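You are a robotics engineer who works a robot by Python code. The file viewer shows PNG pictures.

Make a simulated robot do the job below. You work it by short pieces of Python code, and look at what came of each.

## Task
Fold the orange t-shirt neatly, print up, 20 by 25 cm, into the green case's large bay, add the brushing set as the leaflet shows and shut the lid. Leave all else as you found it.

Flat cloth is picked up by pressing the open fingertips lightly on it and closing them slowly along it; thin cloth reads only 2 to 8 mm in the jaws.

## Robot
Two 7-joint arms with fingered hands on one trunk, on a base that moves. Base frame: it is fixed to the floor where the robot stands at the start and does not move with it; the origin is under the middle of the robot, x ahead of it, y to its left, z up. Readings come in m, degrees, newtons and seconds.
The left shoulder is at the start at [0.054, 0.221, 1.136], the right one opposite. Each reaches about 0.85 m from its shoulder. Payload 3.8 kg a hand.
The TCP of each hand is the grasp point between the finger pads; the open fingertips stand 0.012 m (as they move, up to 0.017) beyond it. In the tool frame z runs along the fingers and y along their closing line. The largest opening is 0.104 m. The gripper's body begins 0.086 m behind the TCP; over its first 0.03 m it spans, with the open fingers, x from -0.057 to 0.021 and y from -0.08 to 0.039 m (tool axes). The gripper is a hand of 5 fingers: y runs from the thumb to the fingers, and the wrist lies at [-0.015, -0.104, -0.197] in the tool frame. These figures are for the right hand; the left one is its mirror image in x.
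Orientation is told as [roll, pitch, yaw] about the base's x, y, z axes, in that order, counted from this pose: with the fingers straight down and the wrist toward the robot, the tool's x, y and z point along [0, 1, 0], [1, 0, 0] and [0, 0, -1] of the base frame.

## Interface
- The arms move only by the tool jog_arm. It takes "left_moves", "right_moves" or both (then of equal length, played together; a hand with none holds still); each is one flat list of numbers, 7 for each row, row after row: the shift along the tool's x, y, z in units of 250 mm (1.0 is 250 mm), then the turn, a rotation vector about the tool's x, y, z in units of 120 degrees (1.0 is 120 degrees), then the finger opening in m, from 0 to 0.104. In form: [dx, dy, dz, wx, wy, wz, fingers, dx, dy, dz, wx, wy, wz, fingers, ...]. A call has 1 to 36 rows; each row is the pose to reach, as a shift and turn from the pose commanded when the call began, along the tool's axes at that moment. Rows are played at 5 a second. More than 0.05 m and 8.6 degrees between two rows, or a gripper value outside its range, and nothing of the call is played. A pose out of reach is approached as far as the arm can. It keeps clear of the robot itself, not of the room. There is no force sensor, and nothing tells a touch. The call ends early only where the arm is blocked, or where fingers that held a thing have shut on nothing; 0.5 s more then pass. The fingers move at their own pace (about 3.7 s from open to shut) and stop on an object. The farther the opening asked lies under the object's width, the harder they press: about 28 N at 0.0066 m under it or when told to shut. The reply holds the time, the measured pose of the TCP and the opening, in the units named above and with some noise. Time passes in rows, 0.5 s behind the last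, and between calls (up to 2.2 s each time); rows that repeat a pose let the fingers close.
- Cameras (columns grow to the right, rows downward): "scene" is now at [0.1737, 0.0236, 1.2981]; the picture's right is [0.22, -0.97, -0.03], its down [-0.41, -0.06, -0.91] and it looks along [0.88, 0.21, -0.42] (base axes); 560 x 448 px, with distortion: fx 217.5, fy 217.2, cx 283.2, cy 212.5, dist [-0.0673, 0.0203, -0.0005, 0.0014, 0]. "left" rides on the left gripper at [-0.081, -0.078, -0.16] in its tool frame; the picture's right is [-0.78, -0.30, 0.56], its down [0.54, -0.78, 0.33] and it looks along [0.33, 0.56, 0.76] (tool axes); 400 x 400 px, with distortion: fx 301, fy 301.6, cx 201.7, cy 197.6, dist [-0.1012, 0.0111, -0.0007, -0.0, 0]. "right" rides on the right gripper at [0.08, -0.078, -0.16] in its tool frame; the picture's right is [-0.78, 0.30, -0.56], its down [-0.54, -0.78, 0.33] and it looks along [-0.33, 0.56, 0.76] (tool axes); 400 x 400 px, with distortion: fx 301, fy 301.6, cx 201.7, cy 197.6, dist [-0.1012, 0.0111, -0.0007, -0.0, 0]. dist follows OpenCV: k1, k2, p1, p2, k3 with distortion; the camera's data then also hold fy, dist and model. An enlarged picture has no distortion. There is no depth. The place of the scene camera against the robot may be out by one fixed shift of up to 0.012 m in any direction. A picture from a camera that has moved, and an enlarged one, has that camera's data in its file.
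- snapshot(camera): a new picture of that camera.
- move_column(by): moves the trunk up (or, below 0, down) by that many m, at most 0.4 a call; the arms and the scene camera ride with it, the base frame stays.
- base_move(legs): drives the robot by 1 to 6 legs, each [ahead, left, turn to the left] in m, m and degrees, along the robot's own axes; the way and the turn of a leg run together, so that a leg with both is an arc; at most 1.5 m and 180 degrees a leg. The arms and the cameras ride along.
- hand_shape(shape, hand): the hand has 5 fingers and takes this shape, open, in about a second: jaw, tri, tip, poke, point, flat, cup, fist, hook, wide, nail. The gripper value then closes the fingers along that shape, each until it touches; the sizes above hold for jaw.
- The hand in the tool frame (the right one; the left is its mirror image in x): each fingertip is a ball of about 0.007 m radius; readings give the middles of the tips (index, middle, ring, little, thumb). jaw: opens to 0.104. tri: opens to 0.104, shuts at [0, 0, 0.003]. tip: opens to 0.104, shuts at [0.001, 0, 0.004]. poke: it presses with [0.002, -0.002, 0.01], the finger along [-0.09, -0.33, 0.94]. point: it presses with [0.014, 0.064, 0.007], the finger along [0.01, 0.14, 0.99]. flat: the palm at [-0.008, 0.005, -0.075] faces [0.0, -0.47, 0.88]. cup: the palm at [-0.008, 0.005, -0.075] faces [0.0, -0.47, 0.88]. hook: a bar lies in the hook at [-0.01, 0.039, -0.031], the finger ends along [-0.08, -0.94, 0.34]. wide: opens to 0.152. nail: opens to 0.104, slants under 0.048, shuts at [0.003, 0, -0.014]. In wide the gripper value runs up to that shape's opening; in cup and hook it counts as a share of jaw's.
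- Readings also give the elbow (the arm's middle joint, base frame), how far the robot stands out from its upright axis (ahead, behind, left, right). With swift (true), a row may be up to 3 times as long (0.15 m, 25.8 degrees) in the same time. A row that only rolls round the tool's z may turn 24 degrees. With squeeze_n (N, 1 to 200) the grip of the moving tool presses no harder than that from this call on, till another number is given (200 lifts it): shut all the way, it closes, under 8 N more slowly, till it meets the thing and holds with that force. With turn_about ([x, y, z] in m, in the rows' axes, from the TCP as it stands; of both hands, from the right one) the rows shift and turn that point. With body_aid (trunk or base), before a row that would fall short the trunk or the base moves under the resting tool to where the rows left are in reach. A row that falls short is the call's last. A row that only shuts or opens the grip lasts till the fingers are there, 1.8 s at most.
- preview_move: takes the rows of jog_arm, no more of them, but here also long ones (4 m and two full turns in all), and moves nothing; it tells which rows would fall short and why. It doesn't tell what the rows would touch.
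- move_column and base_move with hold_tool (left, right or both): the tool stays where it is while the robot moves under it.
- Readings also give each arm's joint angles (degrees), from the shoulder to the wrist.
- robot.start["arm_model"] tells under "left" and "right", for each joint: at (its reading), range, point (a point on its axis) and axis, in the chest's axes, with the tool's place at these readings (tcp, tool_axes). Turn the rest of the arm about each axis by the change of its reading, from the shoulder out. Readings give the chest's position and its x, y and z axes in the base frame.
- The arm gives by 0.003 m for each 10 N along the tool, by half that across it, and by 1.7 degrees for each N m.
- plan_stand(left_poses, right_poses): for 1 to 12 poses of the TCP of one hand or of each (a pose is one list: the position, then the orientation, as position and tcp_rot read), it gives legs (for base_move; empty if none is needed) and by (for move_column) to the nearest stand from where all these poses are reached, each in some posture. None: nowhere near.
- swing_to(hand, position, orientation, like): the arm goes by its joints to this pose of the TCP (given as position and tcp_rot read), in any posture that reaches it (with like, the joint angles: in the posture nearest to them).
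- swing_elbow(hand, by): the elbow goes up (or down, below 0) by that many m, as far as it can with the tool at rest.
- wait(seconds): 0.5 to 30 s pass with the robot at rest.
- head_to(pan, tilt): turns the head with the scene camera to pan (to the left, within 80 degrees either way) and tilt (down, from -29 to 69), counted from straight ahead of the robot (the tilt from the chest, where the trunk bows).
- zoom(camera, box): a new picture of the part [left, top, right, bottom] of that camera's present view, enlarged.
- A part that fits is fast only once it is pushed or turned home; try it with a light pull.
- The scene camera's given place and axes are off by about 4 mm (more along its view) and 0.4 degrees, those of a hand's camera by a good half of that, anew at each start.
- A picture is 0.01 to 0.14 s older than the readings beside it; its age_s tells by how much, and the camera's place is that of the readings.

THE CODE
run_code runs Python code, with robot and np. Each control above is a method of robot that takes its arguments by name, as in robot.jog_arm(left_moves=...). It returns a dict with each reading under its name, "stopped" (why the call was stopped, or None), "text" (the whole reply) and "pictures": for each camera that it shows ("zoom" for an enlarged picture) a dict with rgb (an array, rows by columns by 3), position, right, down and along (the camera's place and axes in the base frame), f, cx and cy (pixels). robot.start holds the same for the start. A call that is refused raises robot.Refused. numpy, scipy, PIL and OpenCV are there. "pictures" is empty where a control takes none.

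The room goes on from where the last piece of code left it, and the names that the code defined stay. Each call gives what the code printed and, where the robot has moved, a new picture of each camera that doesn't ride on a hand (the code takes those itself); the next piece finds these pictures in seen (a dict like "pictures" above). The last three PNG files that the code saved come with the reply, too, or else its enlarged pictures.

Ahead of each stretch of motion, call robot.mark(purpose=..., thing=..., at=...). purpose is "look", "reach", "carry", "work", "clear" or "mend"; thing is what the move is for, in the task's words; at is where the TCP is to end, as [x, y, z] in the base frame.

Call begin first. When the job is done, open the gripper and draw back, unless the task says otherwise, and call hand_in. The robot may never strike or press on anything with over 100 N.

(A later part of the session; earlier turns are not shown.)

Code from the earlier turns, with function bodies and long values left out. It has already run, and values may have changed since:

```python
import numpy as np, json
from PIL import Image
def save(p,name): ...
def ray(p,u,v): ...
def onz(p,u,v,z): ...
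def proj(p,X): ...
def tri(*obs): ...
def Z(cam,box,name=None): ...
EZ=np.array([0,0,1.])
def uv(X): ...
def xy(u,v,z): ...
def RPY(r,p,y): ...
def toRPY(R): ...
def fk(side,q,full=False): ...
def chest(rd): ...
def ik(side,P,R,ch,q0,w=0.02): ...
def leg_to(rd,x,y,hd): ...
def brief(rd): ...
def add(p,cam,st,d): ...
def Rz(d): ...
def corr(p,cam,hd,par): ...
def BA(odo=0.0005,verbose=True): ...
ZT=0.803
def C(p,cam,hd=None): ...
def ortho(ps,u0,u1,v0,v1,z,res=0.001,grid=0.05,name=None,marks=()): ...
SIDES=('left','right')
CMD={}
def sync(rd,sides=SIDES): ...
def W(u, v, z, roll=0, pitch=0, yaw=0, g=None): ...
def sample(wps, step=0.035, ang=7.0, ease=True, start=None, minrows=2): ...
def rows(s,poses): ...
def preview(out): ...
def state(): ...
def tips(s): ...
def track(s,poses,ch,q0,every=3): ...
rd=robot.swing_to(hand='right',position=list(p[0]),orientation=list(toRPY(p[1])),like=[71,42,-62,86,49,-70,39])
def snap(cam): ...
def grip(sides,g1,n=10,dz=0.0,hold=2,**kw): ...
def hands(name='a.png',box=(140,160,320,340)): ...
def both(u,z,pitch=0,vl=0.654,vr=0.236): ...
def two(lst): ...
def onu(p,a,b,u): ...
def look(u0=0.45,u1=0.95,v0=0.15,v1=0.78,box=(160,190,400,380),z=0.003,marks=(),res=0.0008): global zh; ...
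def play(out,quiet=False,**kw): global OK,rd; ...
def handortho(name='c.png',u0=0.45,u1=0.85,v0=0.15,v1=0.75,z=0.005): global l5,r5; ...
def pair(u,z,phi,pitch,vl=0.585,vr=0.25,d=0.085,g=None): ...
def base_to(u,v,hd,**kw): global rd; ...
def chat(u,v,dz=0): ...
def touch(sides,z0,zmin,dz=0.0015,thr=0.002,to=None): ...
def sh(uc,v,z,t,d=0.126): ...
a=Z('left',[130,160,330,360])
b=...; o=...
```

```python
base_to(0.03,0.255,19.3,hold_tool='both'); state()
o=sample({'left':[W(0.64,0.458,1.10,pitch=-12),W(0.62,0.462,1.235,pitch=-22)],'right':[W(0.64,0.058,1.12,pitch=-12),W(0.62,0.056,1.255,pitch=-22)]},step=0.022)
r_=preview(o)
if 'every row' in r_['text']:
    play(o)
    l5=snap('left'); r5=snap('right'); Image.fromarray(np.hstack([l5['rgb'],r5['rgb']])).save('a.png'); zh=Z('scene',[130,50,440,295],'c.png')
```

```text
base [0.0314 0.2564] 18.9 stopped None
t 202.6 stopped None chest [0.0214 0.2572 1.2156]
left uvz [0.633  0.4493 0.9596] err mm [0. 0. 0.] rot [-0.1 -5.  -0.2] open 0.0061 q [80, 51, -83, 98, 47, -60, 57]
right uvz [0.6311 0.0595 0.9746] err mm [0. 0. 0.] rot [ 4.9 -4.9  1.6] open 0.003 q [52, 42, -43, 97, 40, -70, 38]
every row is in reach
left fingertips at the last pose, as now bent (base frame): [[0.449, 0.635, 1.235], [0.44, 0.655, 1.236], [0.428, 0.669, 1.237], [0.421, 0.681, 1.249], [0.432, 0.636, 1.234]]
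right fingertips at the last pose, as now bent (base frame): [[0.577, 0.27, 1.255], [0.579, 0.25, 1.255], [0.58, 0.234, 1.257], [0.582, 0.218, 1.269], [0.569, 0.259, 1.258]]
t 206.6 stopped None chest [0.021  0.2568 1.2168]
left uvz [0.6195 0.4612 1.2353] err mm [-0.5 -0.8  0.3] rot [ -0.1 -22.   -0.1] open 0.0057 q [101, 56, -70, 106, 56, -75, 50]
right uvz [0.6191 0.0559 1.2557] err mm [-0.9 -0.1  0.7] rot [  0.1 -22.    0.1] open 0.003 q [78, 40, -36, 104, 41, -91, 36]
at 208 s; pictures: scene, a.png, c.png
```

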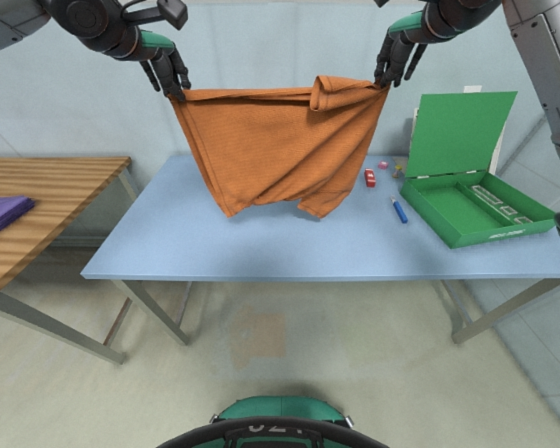

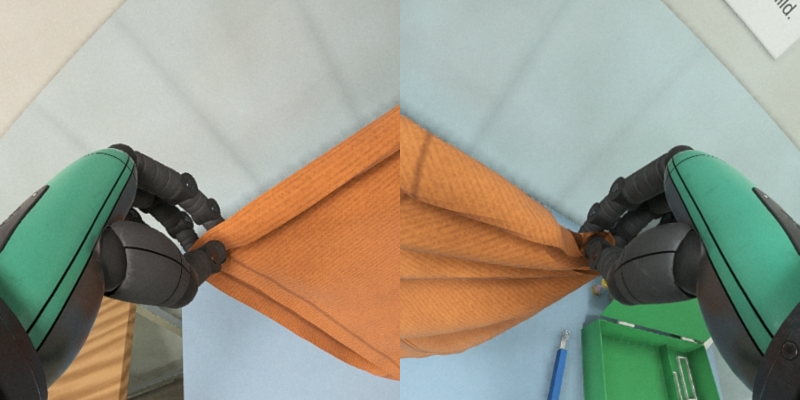

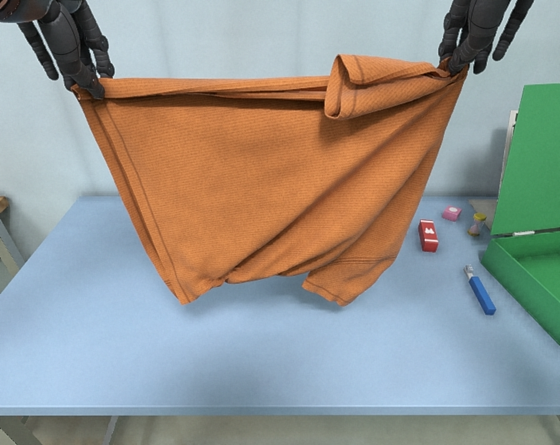

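```python
o=sample({'left':[W(0.62,0.458,1.235,pitch=-22)],'right':[W(0.62,0.058,1.282,roll=-8,pitch=-30,yaw=-35)]},step=0.012,ang=5)
r_=preview(o)
if 'every row' in r_['text']:
    play(o)
    l5=snap('left'); r5=snap('right'); Image.fromarray(np.hstack([l5['rgb'],r5['rgb']])).save('a.png'); zh=Z('scene',[130,30,460,295],'c.png')
```

```text
every row is in reach
left fingertips at the last pose, as now bent (base frame): [[0.451, 0.63, 1.235], [0.443, 0.652, 1.236], [0.429, 0.665, 1.237], [0.422, 0.678, 1.249], [0.433, 0.632, 1.234]]
right fingertips at the last pose, as now bent (base frame): [[0.581, 0.263, 1.283], [0.57, 0.246, 1.285], [0.561, 0.233, 1.288], [0.552, 0.221, 1.301], [0.568, 0.26, 1.285]]
t 210.2 stopped None chest [0.021  0.2571 1.2161]
left uvz [0.6199 0.4579 1.2346] err mm [-0.1 -0.1 -0.4] rot [ -0.1 -22.    0. ] open 0.0057 q [101, 55, -70, 106, 55, -75, 51]
right uvz [0.6197 0.0574 1.2823] err mm [-0.3 -0.6  0.3] rot [ -8.1 -30.  -35. ] open 0.003 q [100, 28, -66, 92, 21, -115, 63]
at 211 s; pictures: scene, a.png, c.png
```

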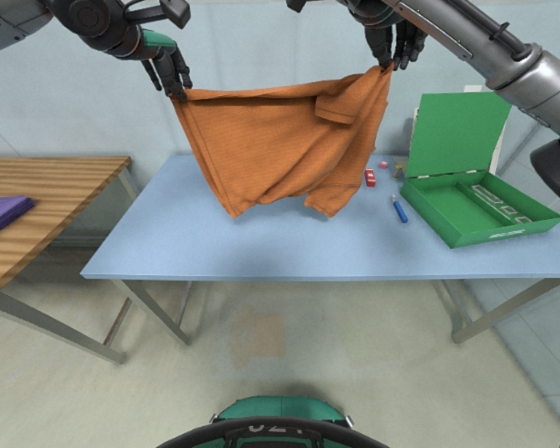

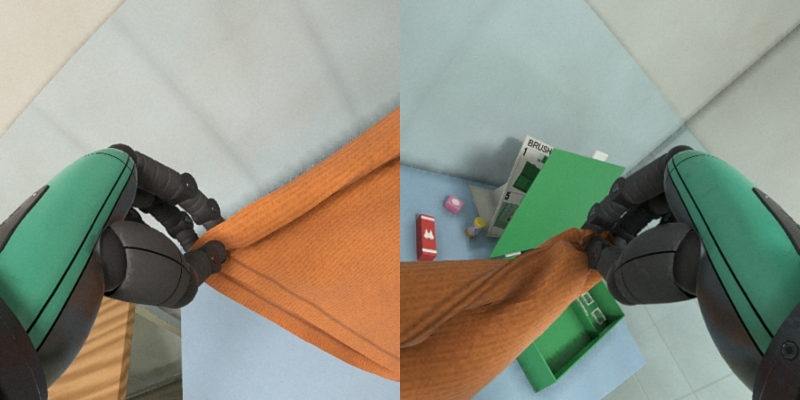

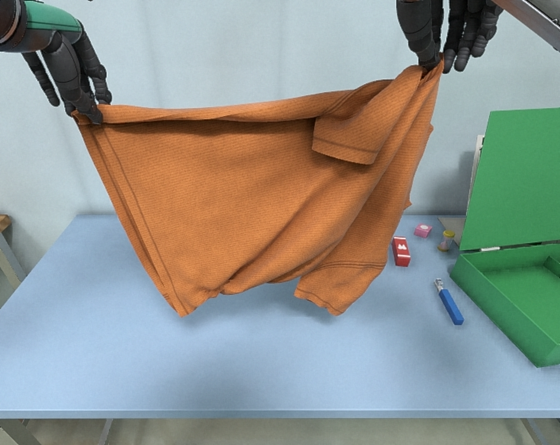

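```python
za=Z('scene',[210,150,370,230],'a.png'); zb=Z('scene',[160,80,270,225],'b.png'); zc=Z('scene',[290,55,410,200],'c.png')
c=C(zh,'scene')
for n,p in {'hem corner':(185,317),'armpit':(300,282),'sleeve tip':(337,316),'shoulder':(386,265),'neck1':(432,128),'neck2':(409,205),'top mid':(240,105),'near cuff':(312,150)}.items(): print(n,onu(c,*p,0.62),onu(c,*p,0.67))
```

```text
hem corner [0.62   0.3954 0.8852] [0.67   0.4106 0.8369]
armpit [0.62   0.1827 0.9704] [0.67   0.1754 0.9309]
sleeve tip [0.62   0.1058 0.8883] [0.67   0.0905 0.8403]
shoulder [0.62   0.0416 1.0067] [0.67   0.0195 0.9711]
neck1 [0.62   0.0353 1.2174] [0.67   0.0125 1.2039]
neck2 [0.62   0.0342 1.1137] [0.67   0.0114 1.0894]
top mid [0.62   0.2766 1.2425] [0.67   0.2792 1.2317]
near cuff [0.62   0.184  1.1905] [0.67   0.1769 1.1743]
at 211 s; pictures: a.png, b.png, c.png
```

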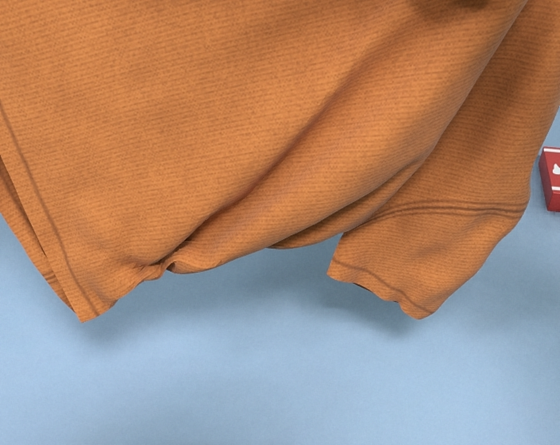

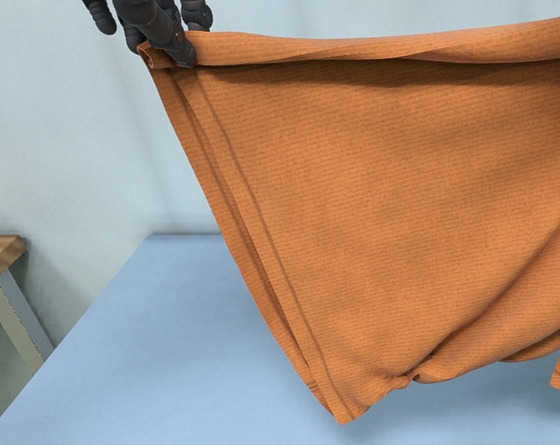

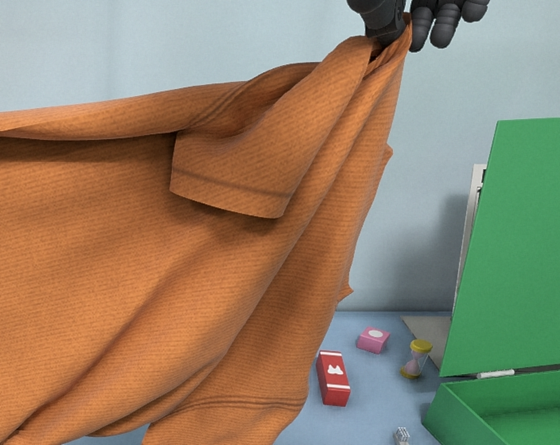

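```python
o=sample({'left':[W(0.62,0.462,1.305,pitch=-28)],'right':[W(0.62,0.058,1.255,roll=-6,pitch=-28,yaw=-28)]},step=0.015,ang=5)
r_=preview(o)
if 'every row' in r_['text']:
    play(o)
    l5=snap('left'); r5=snap('right'); Image.fromarray(np.hstack([l5['rgb'],r5['rgb']])).save('a.png'); zh=Z('scene',[130,30,460,295],'c.png')
```

```text
every row is in reach
left fingertips at the last pose, as now bent (base frame): [[0.449, 0.634, 1.307], [0.441, 0.656, 1.308], [0.428, 0.669, 1.308], [0.42, 0.681, 1.32], [0.432, 0.635, 1.304]]
right fingertips at the last pose, as now bent (base frame): [[0.581, 0.264, 1.256], [0.572, 0.247, 1.257], [0.565, 0.232, 1.26], [0.558, 0.219, 1.273], [0.569, 0.26, 1.258]]
t 213.2 stopped None chest [0.0216 0.257  1.215 ]
left uvz [0.6197 0.4617 1.3053] err mm [-0.3 -0.3  0.3] rot [ -0.2 -28.   -0. ] open 0.0057 q [105, 53, -66, 103, 55, -77, 48]
right uvz [0.6194 0.0585 1.2553] err mm [-0.6  0.5  0.3] rot [ -6.1 -28.1 -27.9] open 0.003 q [96, 34, -64, 99, 25, -109, 63]
at 214 s; pictures: scene, a.png, c.png
```

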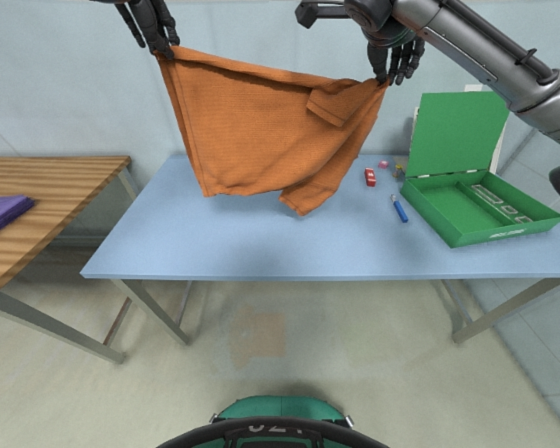

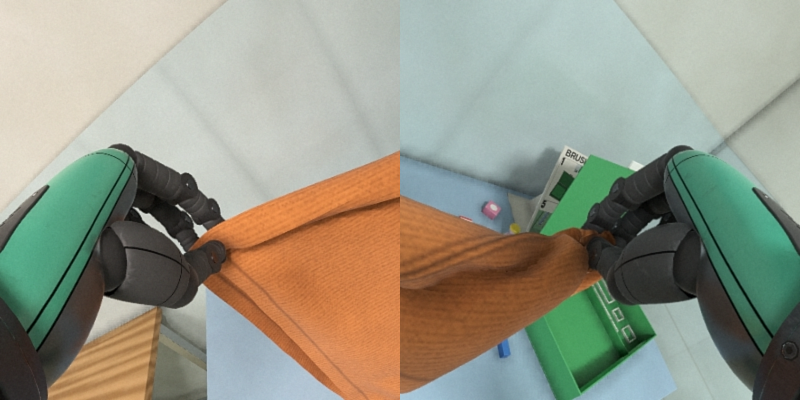

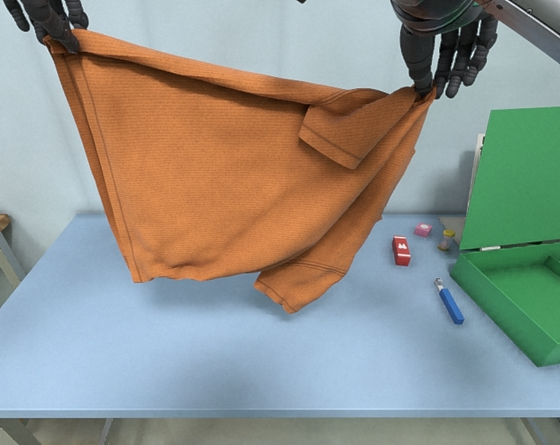

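```python
o=sample({'left':[W(0.62,0.470,1.295,pitch=-28)],'right':[W(0.62,0.048,1.257,roll=-4,pitch=-28,yaw=-24)]},step=0.005,ang=3)
play(o)
l5=snap('left'); r5=snap('right'); Image.fromarray(np.hstack([l5['rgb'],r5['rgb']])).save('a.png'); zh=Z('scene',[130,30,460,295],'c.png')
```

```text
t 215.1 stopped None chest [0.021  0.2573 1.2161]
left uvz [0.6193 0.4697 1.2948] err mm [-0.7 -0.3 -0.2] rot [ -0.2 -28.   -0. ] open 0.0057 q [105, 56, -67, 105, 55, -75, 48]
right uvz [0.6198 0.0482 1.2578] err mm [-0.2  0.2  0.8] rot [ -4.  -28.2 -24. ] open 0.003 q [94, 38, -61, 103, 28, -104, 61]
at 216 s; pictures: scene, a.png, c.png
```

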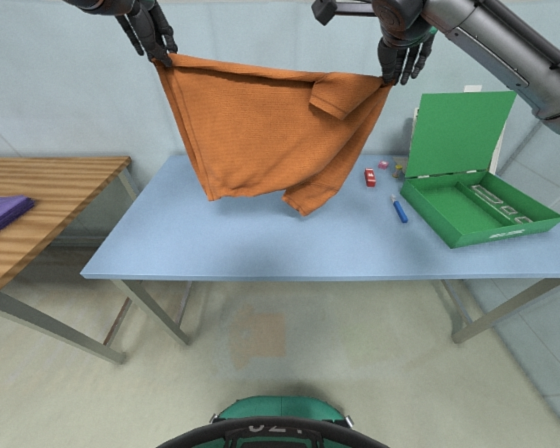

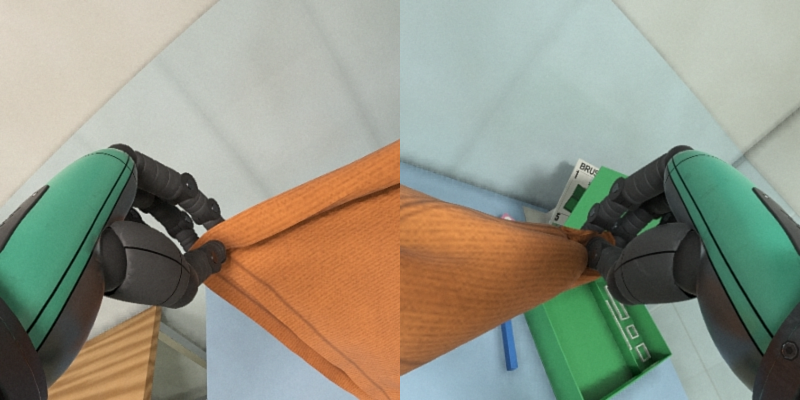

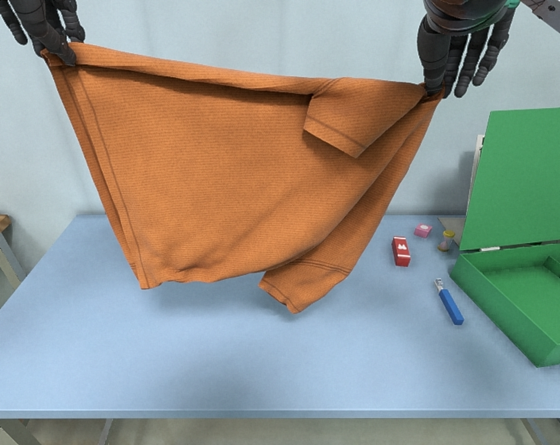

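```python
robot.mark(purpose='work',thing='orange t-shirt (draw it flat over the table edge, print down)',at=list(xy(0.385,0.47,0.92)))
base_to(-0.085,0.257,19.3)
def pr2(u,z,phi,pitch,v,yawr=-10,d=0.04,L=0.421):
    a=np.radians(phi); return W(u+d*np.cos(a),v+L,z+d*np.sin(a),pitch=pitch),W(u,v,z,pitch=pitch,yaw=yawr)
vr=uv(CMD['right'][0])[1]; print(vr,uv(CMD['left'][0]))
o=sample(two([pr2(0.385,1.235,88,-22,vr,0),pr2(0.375,1.08,80,-12,vr,0),pr2(0.375,0.875,55,-8,vr,-12)]),step=0.025)
r_=preview(o)
if 'every row' in r_['text']:
    play(o)
    l5=snap('left'); r5=snap('right'); Image.fromarray(np.hstack([l5['rgb'],r5['rgb']])).save('a.png'); zh=Z('scene',[150,180,410,385],'c.png')
```

```text
base [-0.0863  0.2593] 19.3 stopped None
0.053617974821221256 [0.501  0.4746 1.2951]
every row is in reach
left fingertips at the last pose, as now bent (base frame): [[0.235, 0.573, 0.905], [0.227, 0.595, 0.906], [0.214, 0.608, 0.909], [0.21, 0.621, 0.921], [0.218, 0.574, 0.908]]
right fingertips at the last pose, as now bent (base frame): [[0.349, 0.184, 0.872], [0.346, 0.165, 0.873], [0.345, 0.148, 0.876], [0.347, 0.132, 0.888], [0.34, 0.176, 0.877]]
t 222.9 stopped None chest [-0.0962  0.2576  1.2158]
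left uvz [0.3972 0.4743 0.9074] err mm [-0.8 -0.3 -0.4] rot [-0.1 -8.2  0. ] open 0.0053 q [71, 69, -87, 124, 28, -58, 73]
right uvz [0.3748 0.0536 0.8751] err mm [-0.2  0.   0.1] rot [  0.   -8.2 -12.2] open 0.0015 q [45, 61, -67, 125, 15, -75, 81]
at 223 s; pictures: scene, a.png, c.png
```

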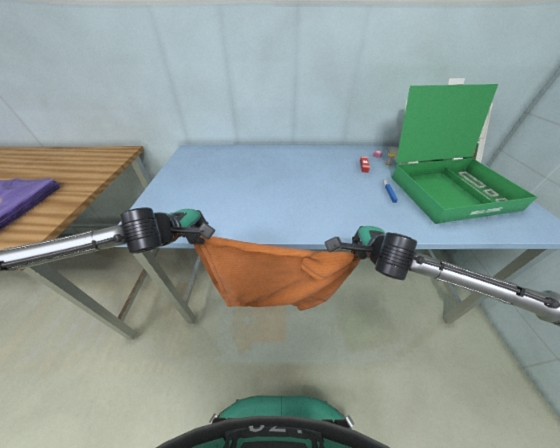

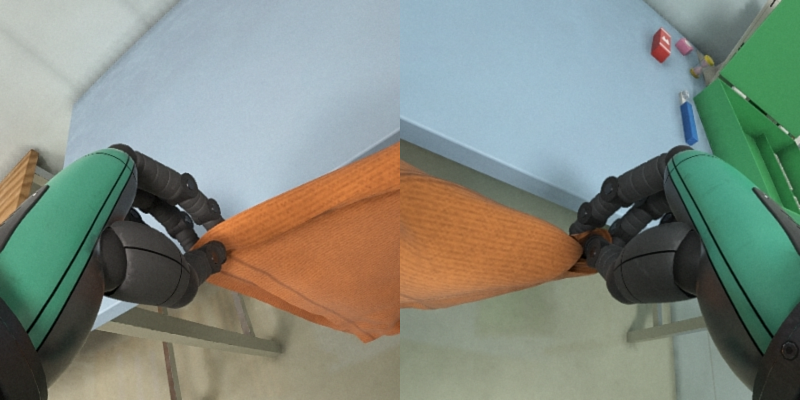

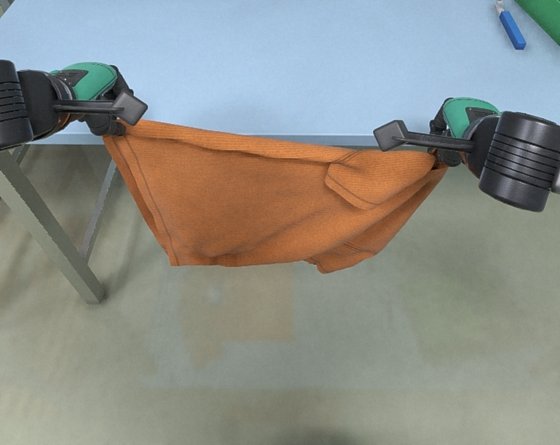

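```python
base_to(0.13,0.39,19.3); state()
l5=snap('left'); r5=snap('right'); Image.fromarray(np.hstack([l5['rgb'],r5['rgb']])).save('a.png'); zh=Z('scene',[150,180,410,385],'c.png')
```

```text
base [0.1335 0.385 ] 19.4 stopped None
t 225.9 stopped None chest [0.1233 0.386  1.2157]
left uvz [0.6174 0.6034 0.9088] err mm [0. 0. 0.] rot [ 0.1 -8.   0. ] open 0.0053 q [71, 69, -87, 124, 29, -59, 73]
right uvz [0.5944 0.1824 0.8758] err mm [0. 0. 0.] rot [ -0.   -8.2 -12.1] open 0.0015 q [45, 61, -67, 125, 15, -75, 81]
at 227 s; pictures: scene, a.png, c.png
```

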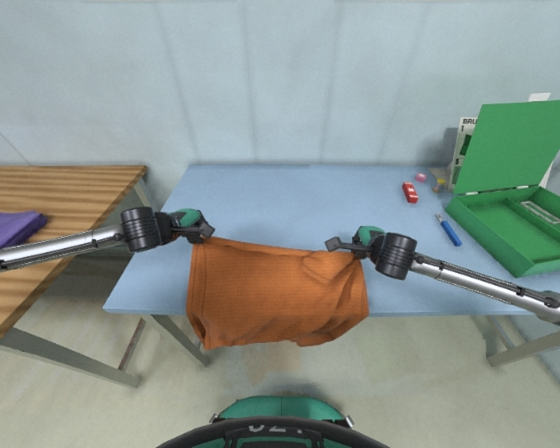

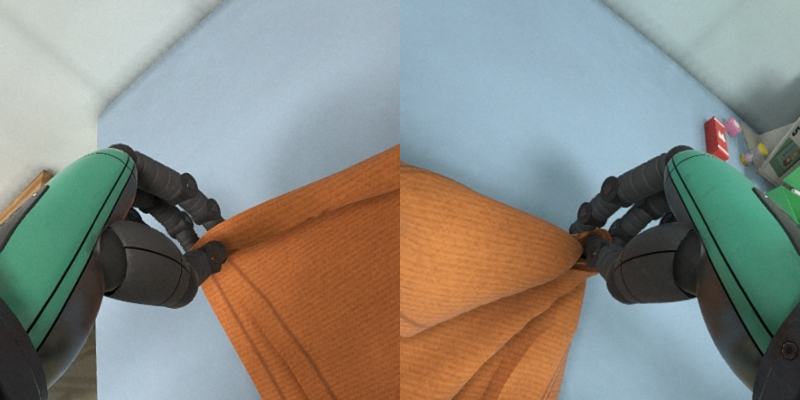

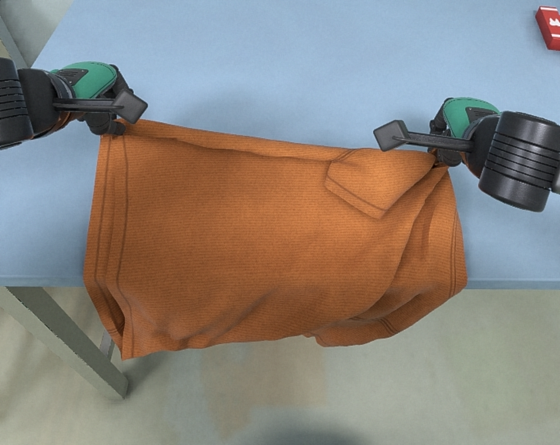

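```python
o=sample(two([pr2(0.66,0.862,35,-10,0.215,-10),pr2(0.76,0.85,25,-14,0.24,-6),pr2(0.83,0.845,25,-18,0.245,-4)]),step=0.018)
r_=preview(o)
if 'every row' in r_['text']:
    play(o)
    l5=snap('left'); r5=snap('right'); Image.fromarray(np.hstack([l5['rgb'],r5['rgb']])).save('a.png'); _=look(0.40,0.95,0.12,0.75,box=(150,165,380,345))
```

```text
every row is in reach
left fingertips at the last pose, as now bent (base frame): [[0.615, 0.909, 0.86], [0.607, 0.93, 0.86], [0.594, 0.944, 0.862], [0.587, 0.957, 0.874], [0.598, 0.911, 0.86]]
right fingertips at the last pose, as now bent (base frame): [[0.71, 0.523, 0.843], [0.714, 0.498, 0.843], [0.714, 0.481, 0.845], [0.717, 0.465, 0.857], [0.706, 0.51, 0.847]]
t 231.9 stopped None chest [0.1254 0.3871 1.2155]
left uvz [0.868  0.6662 0.8604] err mm [ 1.7  0.2 -1.5] rot [ -0.3 -17.7  -0. ] open 0.0053 q [73, 35, -87, 52, 43, -24, 48]
right uvz [0.8316 0.2449 0.8441] err mm [ 1.6 -0.1 -0.9] rot [ -0.  -17.8  -3.9] open 0.0015 q [60, 25, -70, 66, 12, -46, 65]
at 232 s; pictures: scene, a.png, b.png, c.png
```

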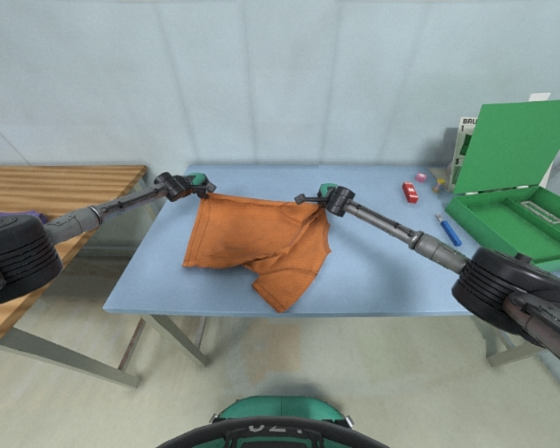

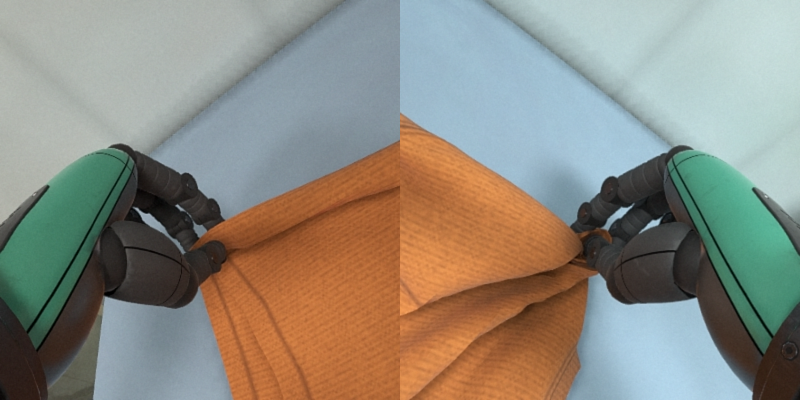

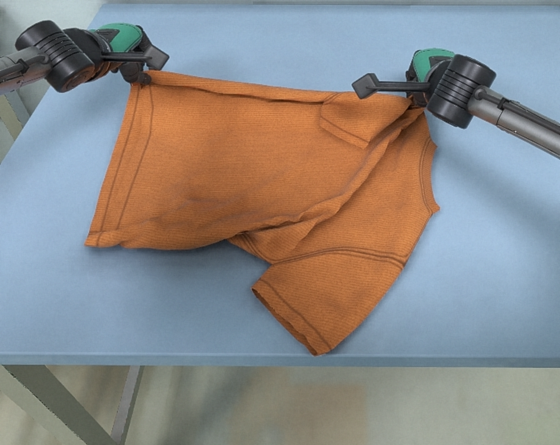

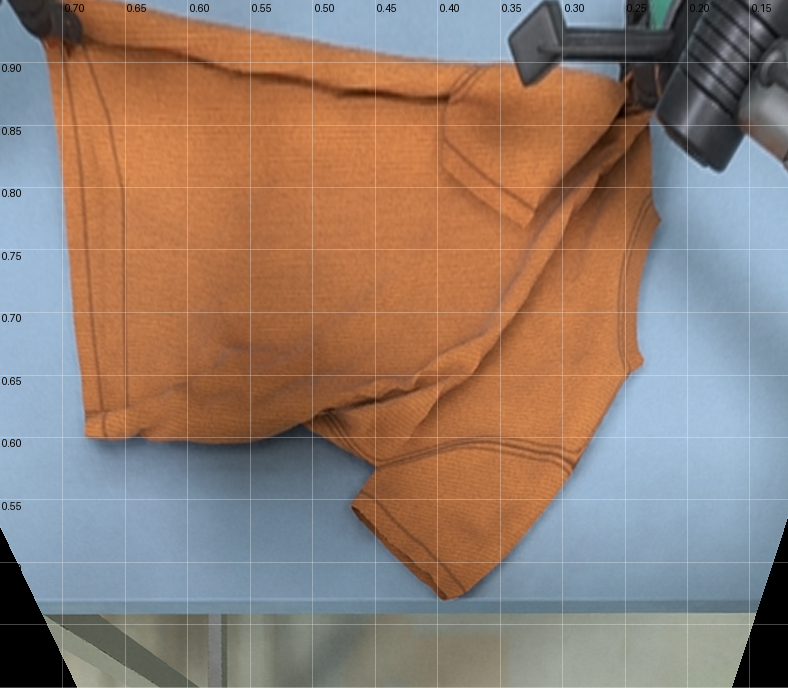

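```python
robot.mark(purpose='work',thing='orange t-shirt (lay the far fold on its line)',at=list(xy(0.885,0.668,0.826)))
o=sample({'left':[W(0.882,0.668,0.848,pitch=-18),W(0.886,0.668,0.836,pitch=-18),W(0.882,0.668,0.826,pitch=-18)],'right':[W(0.862,0.244,0.842,pitch=-18),W(0.874,0.244,0.838,pitch=-18),W(0.856,0.245,0.826,pitch=-18)]},step=0.01)
st={s:o[s][-1] for s in SIDES}
o1={s:[[st[s][0]+EZ*0.0012*(i+1),st[s][1],0.005*(i+1)] for i in range(8)] for s in SIDES}
o2=sample({'left':[W(0.875,0.672,0.875,pitch=-15,g=0.04),W(0.76,0.70,0.92,pitch=-5,g=0.04)],'right':[W(0.85,0.24,0.875,pitch=-15,g=0.04),W(0.72,0.20,0.92,pitch=-5,g=0.04)]},step=0.03,start={s:o1[s][-1] for s in SIDES})
r_=preview({s:o[s]+o1[s]+o2[s] for s in SIDES})
if 'every row' in r_['text']:
    play(o); robot.mark(purpose='clear',thing='orange t-shirt',at=list(xy(0.76,0.70,0.92))); play({s:o1[s]+o2[s] for s in SIDES})
    l5=snap('left'); r5=snap('right'); Image.fromarray(np.hstack([l5['rgb'],r5['rgb']])).save('a.png'); _=look(0.43,1.0,0.15,0.78,box=(160,170,360,330))
```

```text
every row is in reach
left fingertips at the last pose, as now bent (base frame): [[0.503, 0.906, 0.915], [0.496, 0.928, 0.916], [0.483, 0.941, 0.919], [0.479, 0.955, 0.931], [0.487, 0.908, 0.919]]
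right fingertips at the last pose, as now bent (base frame): [[0.62, 0.444, 0.916], [0.625, 0.42, 0.917], [0.627, 0.403, 0.919], [0.634, 0.389, 0.931], [0.617, 0.432, 0.921]]
t 234.2 stopped None chest [0.1253 0.387  1.2155]
left uvz [0.8839 0.6682 0.825 ] err mm [ 1.9  0.2 -1. ] rot [  0.1 -18.1  -0.3] open 0.0053 q [72, 25, -89, 34, 54, -15, 36]
right uvz [0.8572 0.2448 0.8247] err mm [ 1.2 -0.2 -1.3] rot [ -0.  -18.2  -0.3] open 0.0015 q [61, 20, -69, 52, 15, -35, 59]
t 238.2 stopped None chest [0.1253 0.387  1.2152]
left uvz [0.7615 0.701  0.9188] err mm [ 1.5  1.  -1.2] rot [-0.3 -4.9  0.1] open 0.0388 q [84, 57, -93, 84, 59, -43, 42]
right uvz [0.7204 0.2004 0.9189] err mm [ 0.4  0.4 -1.1] rot [ 0.2 -5.1 -0.1] open 0.0388 q [63, 49, -68, 99, 37, -63, 54]
at 238 s; pictures: scene, a.png, b.png, c.png
```

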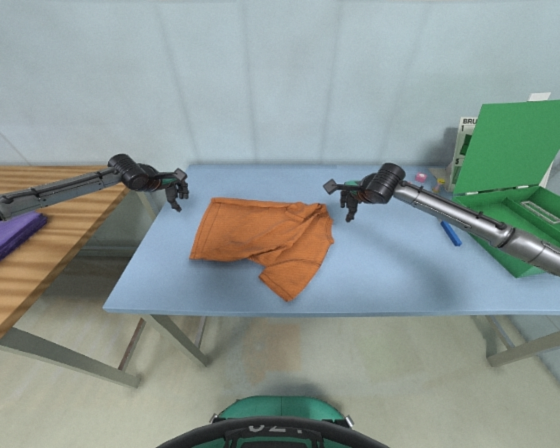

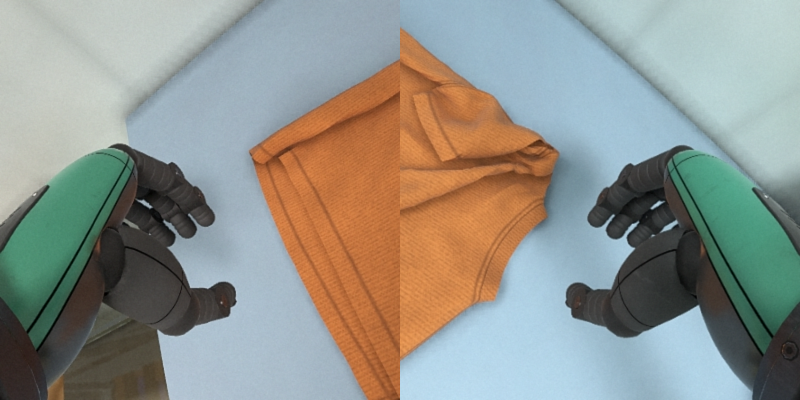

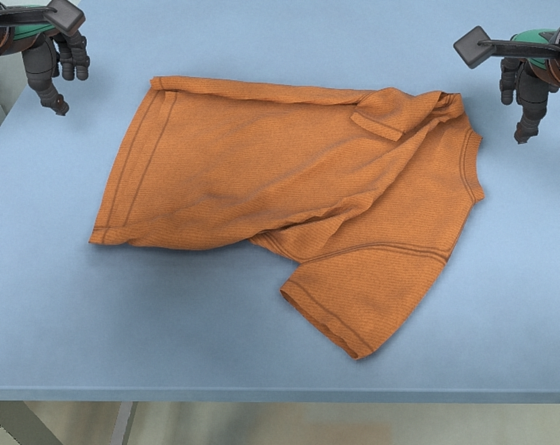

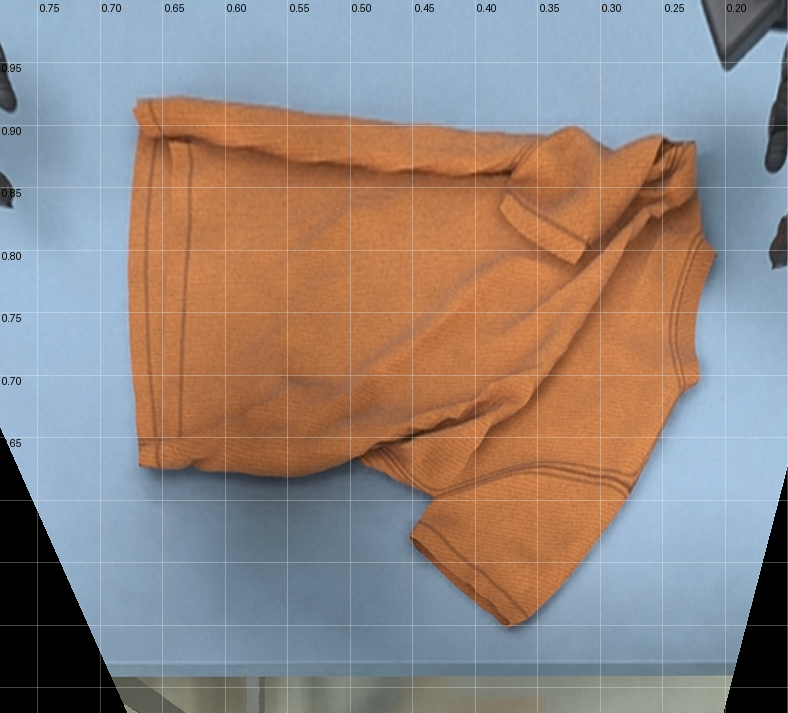

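```python
robot.mark(purpose='reach',thing='orange t-shirt (near hem corner and sleeve)',at=list(xy(0.638,0.652,0.815)))
o=sample({'left':[W(0.67,0.665,0.88,pitch=-3,g=0.044),W(0.638,0.651,0.84,pitch=-2,g=0.044)],'right':[W(0.61,0.31,0.885,yaw=-7,g=0.04),W(0.556,0.36,0.84,yaw=-10,g=0.04)]},step=0.03)
r_=preview(o)
if 'every row' in r_['text']:
    play(o); l5=snap('left'); r5=snap('right')
    a,b=hands('a.png',box=(120,150,340,370))
    _=ortho([C(l5,'left')],0.55,0.75,0.53,0.73,ZT+0.006,res=0.0005,name='b.png',marks=[(0.609,0.651),(0.667,0.645),(0.667,0.662)])
```

```text
every row is in reach
left fingertips at the last pose, as now bent (base frame): [[0.415, 0.83, 0.836], [0.41, 0.846, 0.836], [0.405, 0.862, 0.84], [0.402, 0.877, 0.852], [0.362, 0.817, 0.835]]
right fingertips at the last pose, as now bent (base frame): [[0.433, 0.535, 0.835], [0.436, 0.518, 0.835], [0.439, 0.502, 0.839], [0.444, 0.487, 0.851], [0.379, 0.52, 0.836]]
t 240.8 stopped None chest [0.1248 0.3871 1.2165]
left uvz [0.639 0.652 0.839] err mm [ 1.  1. -1.] rot [ 0.1 -2.2 -0.2] open 0.0429 q [72, 67, -95, 109, 34, -46, 67]
right uvz [0.5569 0.3606 0.8388] err mm [ 0.9  0.6 -1.2] rot [-0.2 -0.1 -9.9] open 0.0388 q [52, 30, -80, 113, 15, -92, 88]
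at 241 s; pictures: scene, a.png, b.png
```

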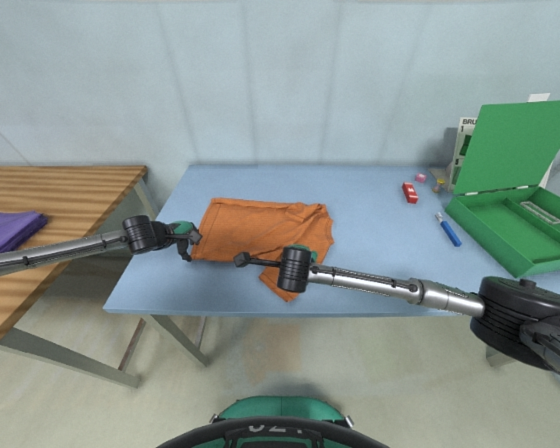

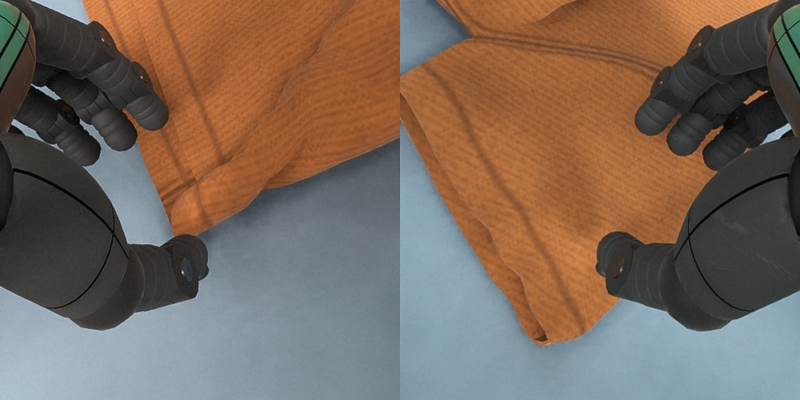

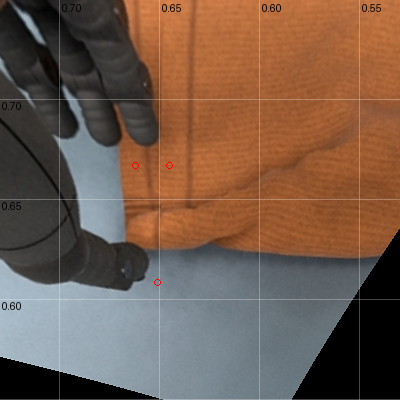

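```python
touch(SIDES,0.8145,0.807,thr=0.0016,to={'left':W(0.638,0.649,0.82,pitch=-1.5),'right':W(0.556,0.36,0.82,yaw=-10)})
robot.mark(purpose='work',thing='orange t-shirt (stretch the near edge and fold it in)',at=list(xy(0.62,0.70,0.92)))
grip(SIDES,0.0,n=11)
_=hands('a.png',box=(120,150,320,350))
```

```text
left cmd 0.8145 lag 1.2 tipz [0.8127 0.8127 0.8128] open 0.0437
right cmd 0.8145 lag -0.5 tipz [0.8098 0.8104 0.81  ] open 0.039
left cmd 0.8130 lag 3.0 tipz [0.813  0.813  0.8119] open 0.0429
right cmd 0.8119 lag 1.8 tipz [0.8095 0.8101 0.8096] open 0.0409
t 247.9 stopped None chest [0.1236 0.3872 1.2166]
left uvz [0.6403 0.6498 0.8154] err mm [2.3 0.8 2.4] rot [-0.1 -1.9 -0.2] open 0.0036 q [71, 64, -97, 106, 32, -44, 70]
right uvz [0.5568 0.3612 0.8132] err mm [0.8 1.2 1.3] rot [-0.1 -0.2 -9.8] open 0.0078 q [51, 29, -82, 110, 13, -88, 89]
at 248 s; pictures: scene, a.png
```

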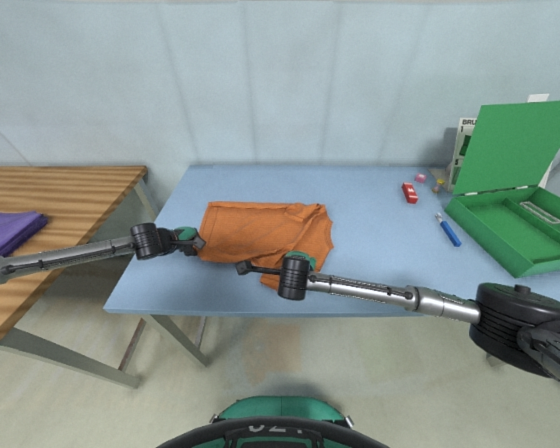

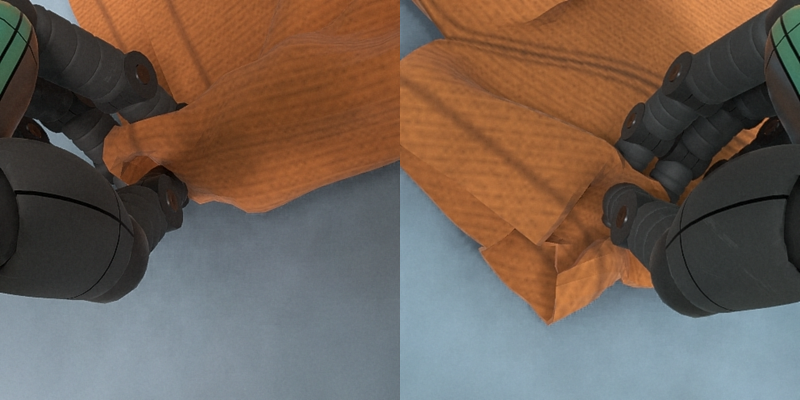

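```python
o=sample({'left':[W(0.642,0.655,0.85,pitch=-2),W(0.645,0.695,0.92,pitch=-3)],'right':[W(0.565,0.355,0.86,yaw=-8),W(0.615,0.33,0.955,yaw=-2)]},step=0.012)
r_=preview(o)
if 'every row' in r_['text']:
    play(o); l5=snap('left'); r5=snap('right'); Image.fromarray(np.hstack([l5['rgb'],r5['rgb']])).save('a.png'); _=look(0.43,1.0,0.15,0.78,box=(140,165,360,340))
```

```text
every row is in reach
left fingertips at the last pose, as now bent (base frame): [[0.392, 0.863, 0.915], [0.384, 0.883, 0.916], [0.375, 0.897, 0.919], [0.371, 0.913, 0.931], [0.385, 0.872, 0.921]]
right fingertips at the last pose, as now bent (base frame): [[0.483, 0.525, 0.95], [0.486, 0.508, 0.951], [0.487, 0.492, 0.953], [0.494, 0.478, 0.966], [0.47, 0.517, 0.954]]
t 251.9 stopped None chest [0.1251 0.3871 1.2153]
left uvz [0.647  0.6962 0.9188] err mm [ 2.   1.2 -1.2] rot [-0.  -2.9  0.1] open 0.0021 q [80, 76, -91, 112, 49, -49, 53]
right uvz [0.6164 0.3301 0.954 ] err mm [ 1.4  0.1 -1. ] rot [ 0.   0.  -2.3] open 0.0047 q [64, 35, -68, 115, 33, -91, 71]
at 252 s; pictures: scene, a.png, b.png, c.png
```

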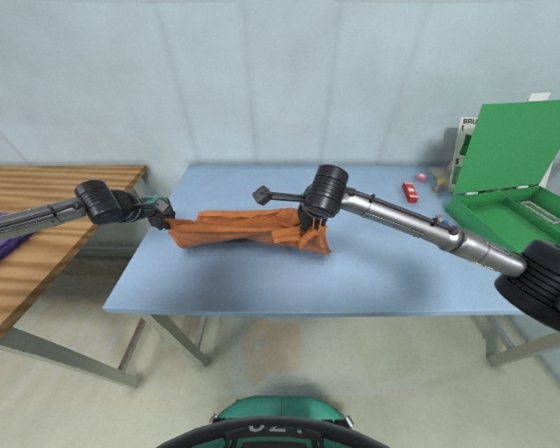

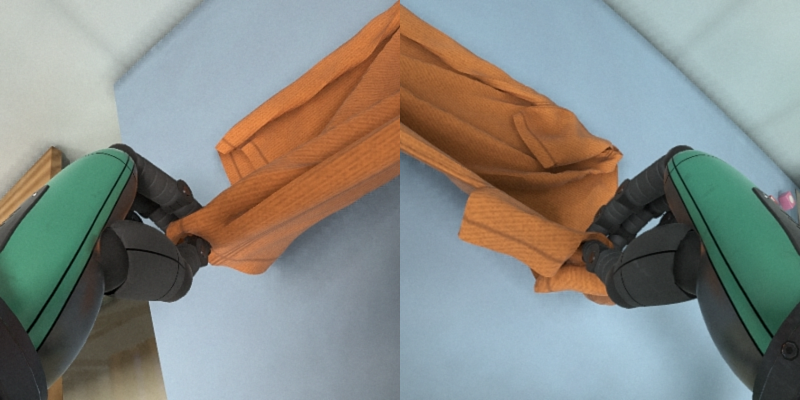

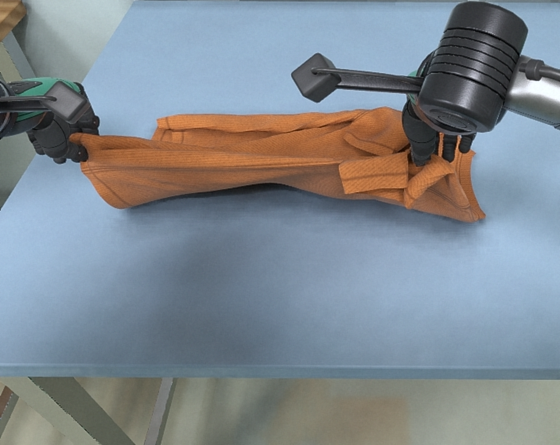

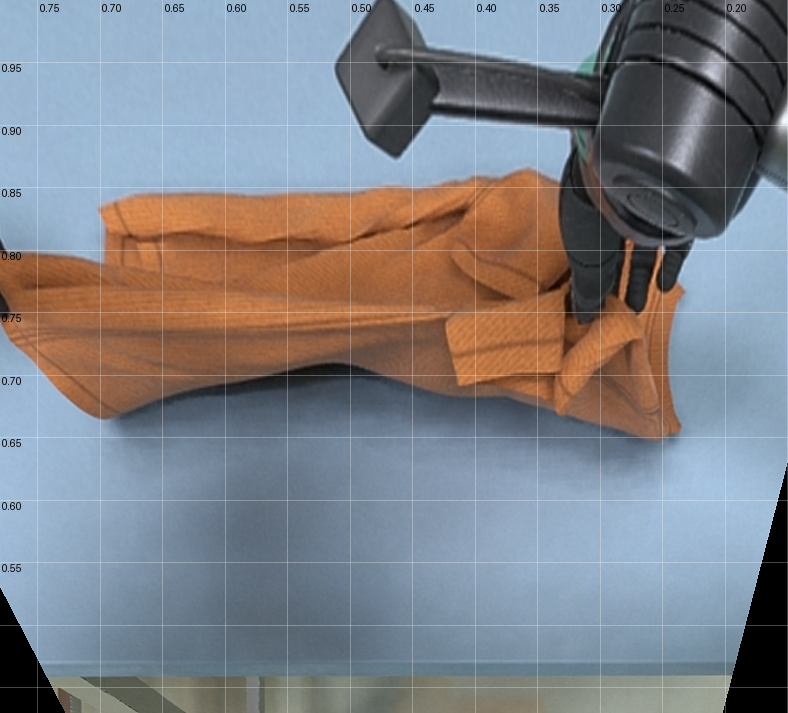

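```python
o=sample({'left':[W(0.60,0.70,0.88,pitch=-3),W(0.562,0.702,0.84,pitch=-3)],'right':[W(0.565,0.326,0.90,yaw=0),W(0.515,0.322,0.845,yaw=3)]},step=0.015)
r_=preview(o)
if 'every row' in r_['text']:
    play(o); l5=snap('left'); r5=snap('right'); Image.fromarray(np.hstack([l5['rgb'],r5['rgb']])).save('a.png'); _=look(0.43,1.0,0.15,0.78,box=(140,175,360,350))
```

```text
every row is in reach
left fingertips at the last pose, as now bent (base frame): [[0.31, 0.847, 0.835], [0.303, 0.862, 0.836], [0.293, 0.876, 0.839], [0.289, 0.891, 0.851], [0.305, 0.853, 0.842]]
right fingertips at the last pose, as now bent (base frame): [[0.393, 0.483, 0.84], [0.393, 0.468, 0.841], [0.396, 0.452, 0.843], [0.403, 0.439, 0.856], [0.381, 0.477, 0.845]]
t 255.2 stopped None chest [0.1248 0.387  1.2155]
left uvz [0.5629 0.7022 0.8389] err mm [ 0.9  0.2 -1.1] rot [ 0.1 -3.   0.2] open 0.0021 q [68, 84, -96, 122, 26, -41, 70]
right uvz [0.5164 0.3224 0.8439] err mm [ 1.4  0.4 -1.1] rot [0.1 0.  2.8] open 0.0047 q [50, 44, -80, 127, 15, -83, 79]
at 255 s; pictures: scene, a.png, b.png, c.png
```

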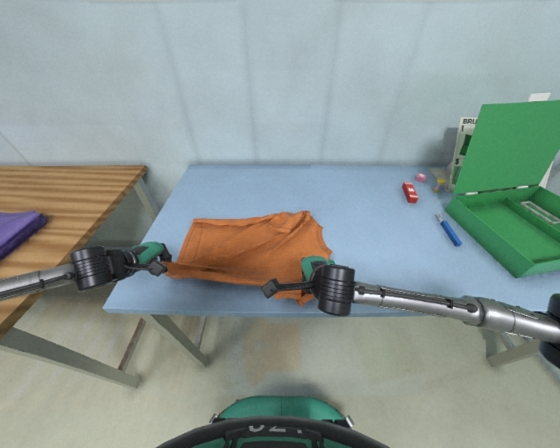

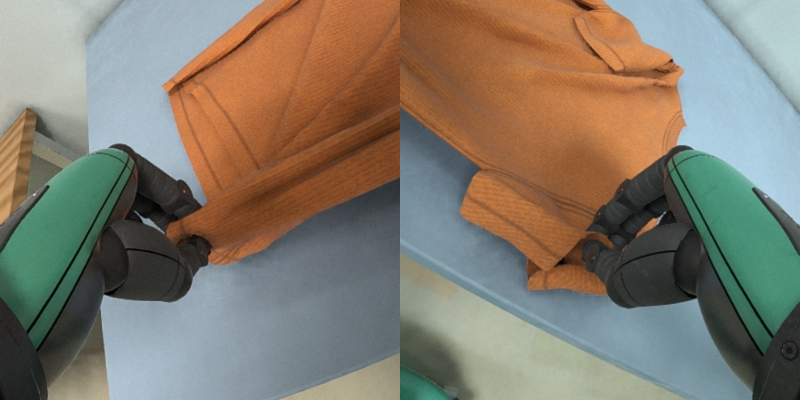

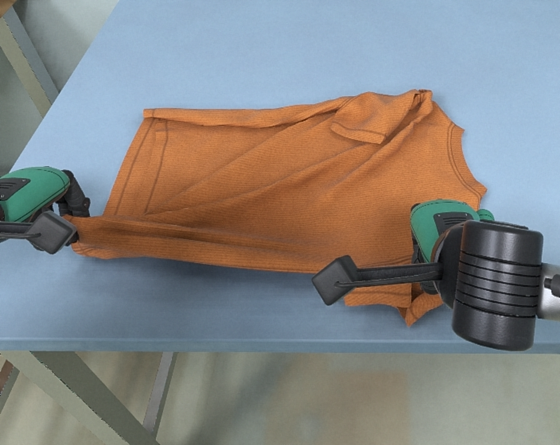

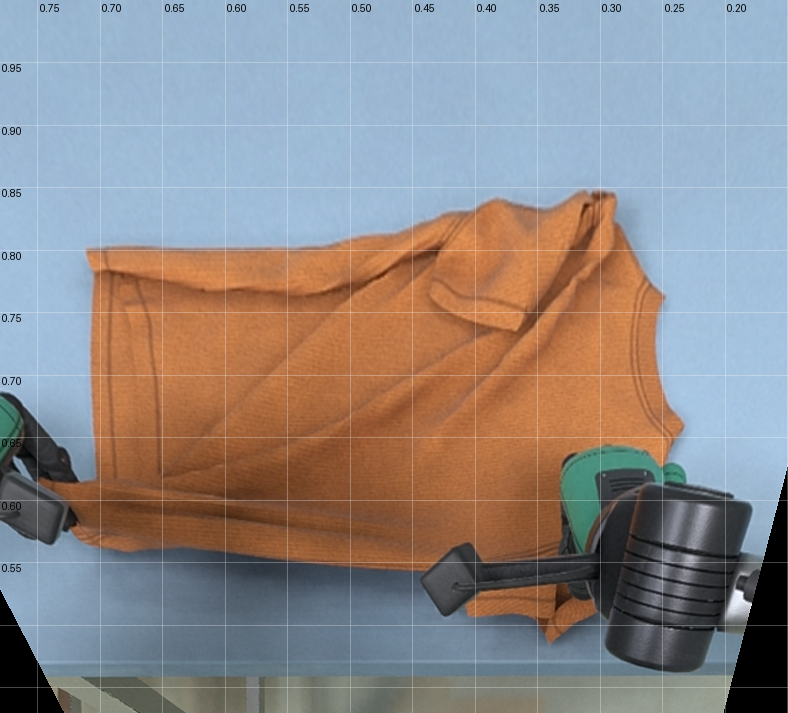

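```python
robot.mark(purpose='mend',thing='orange t-shirt (far sleeve)',at=list(xy(0.77,0.385,0.822)))
o=sample({'right':[W(0.508,0.32,0.827,yaw=3)]},step=0.01)['right']
o1=[[o[-1][0]+EZ*0.0012*(i+1),o[-1][1],0.006*(i+1)] for i in range(7)]
o2=sample({'right':[W(0.52,0.322,0.885,yaw=3,g=0.05),W(0.66,0.34,0.915,g=0.06),W(0.765,0.36,0.895,g=0.065)]},step=0.03,start={'right':o1[-1]})['right']
r_=preview({'right':o+o1+o2})
if 'every row' in r_['text']:
    play({'right':o+o1+o2}); r5=snap('right'); rz=Z('right',[0,150,250,400],'a.png'); _=look(0.43,1.0,0.15,0.78,box=(140,175,360,350))
```

```text
every row is in reach
right fingertips at the last pose, as now bent (base frame): [[0.617, 0.601, 0.89], [0.616, 0.586, 0.891], [0.618, 0.57, 0.893], [0.625, 0.556, 0.906], [0.605, 0.596, 0.895]]
t 260.8 stopped None chest [0.1249 0.387  1.2163]
left uvz [0.5632 0.7029 0.8392] err mm [ 1.2  0.9 -0.8] rot [ 0.1 -3.   0.2] open 0.0021 q [68, 84, -96, 122, 26, -41, 70]
right uvz [0.766  0.3599 0.8939] err mm [ 1.  -0.1 -1.1] rot [ 0.2  0.  -0.1] open 0.0642 q [68, 16, -70, 70, 33, -68, 55]
at 261 s; pictures: scene, a.png, b.png, c.png
```

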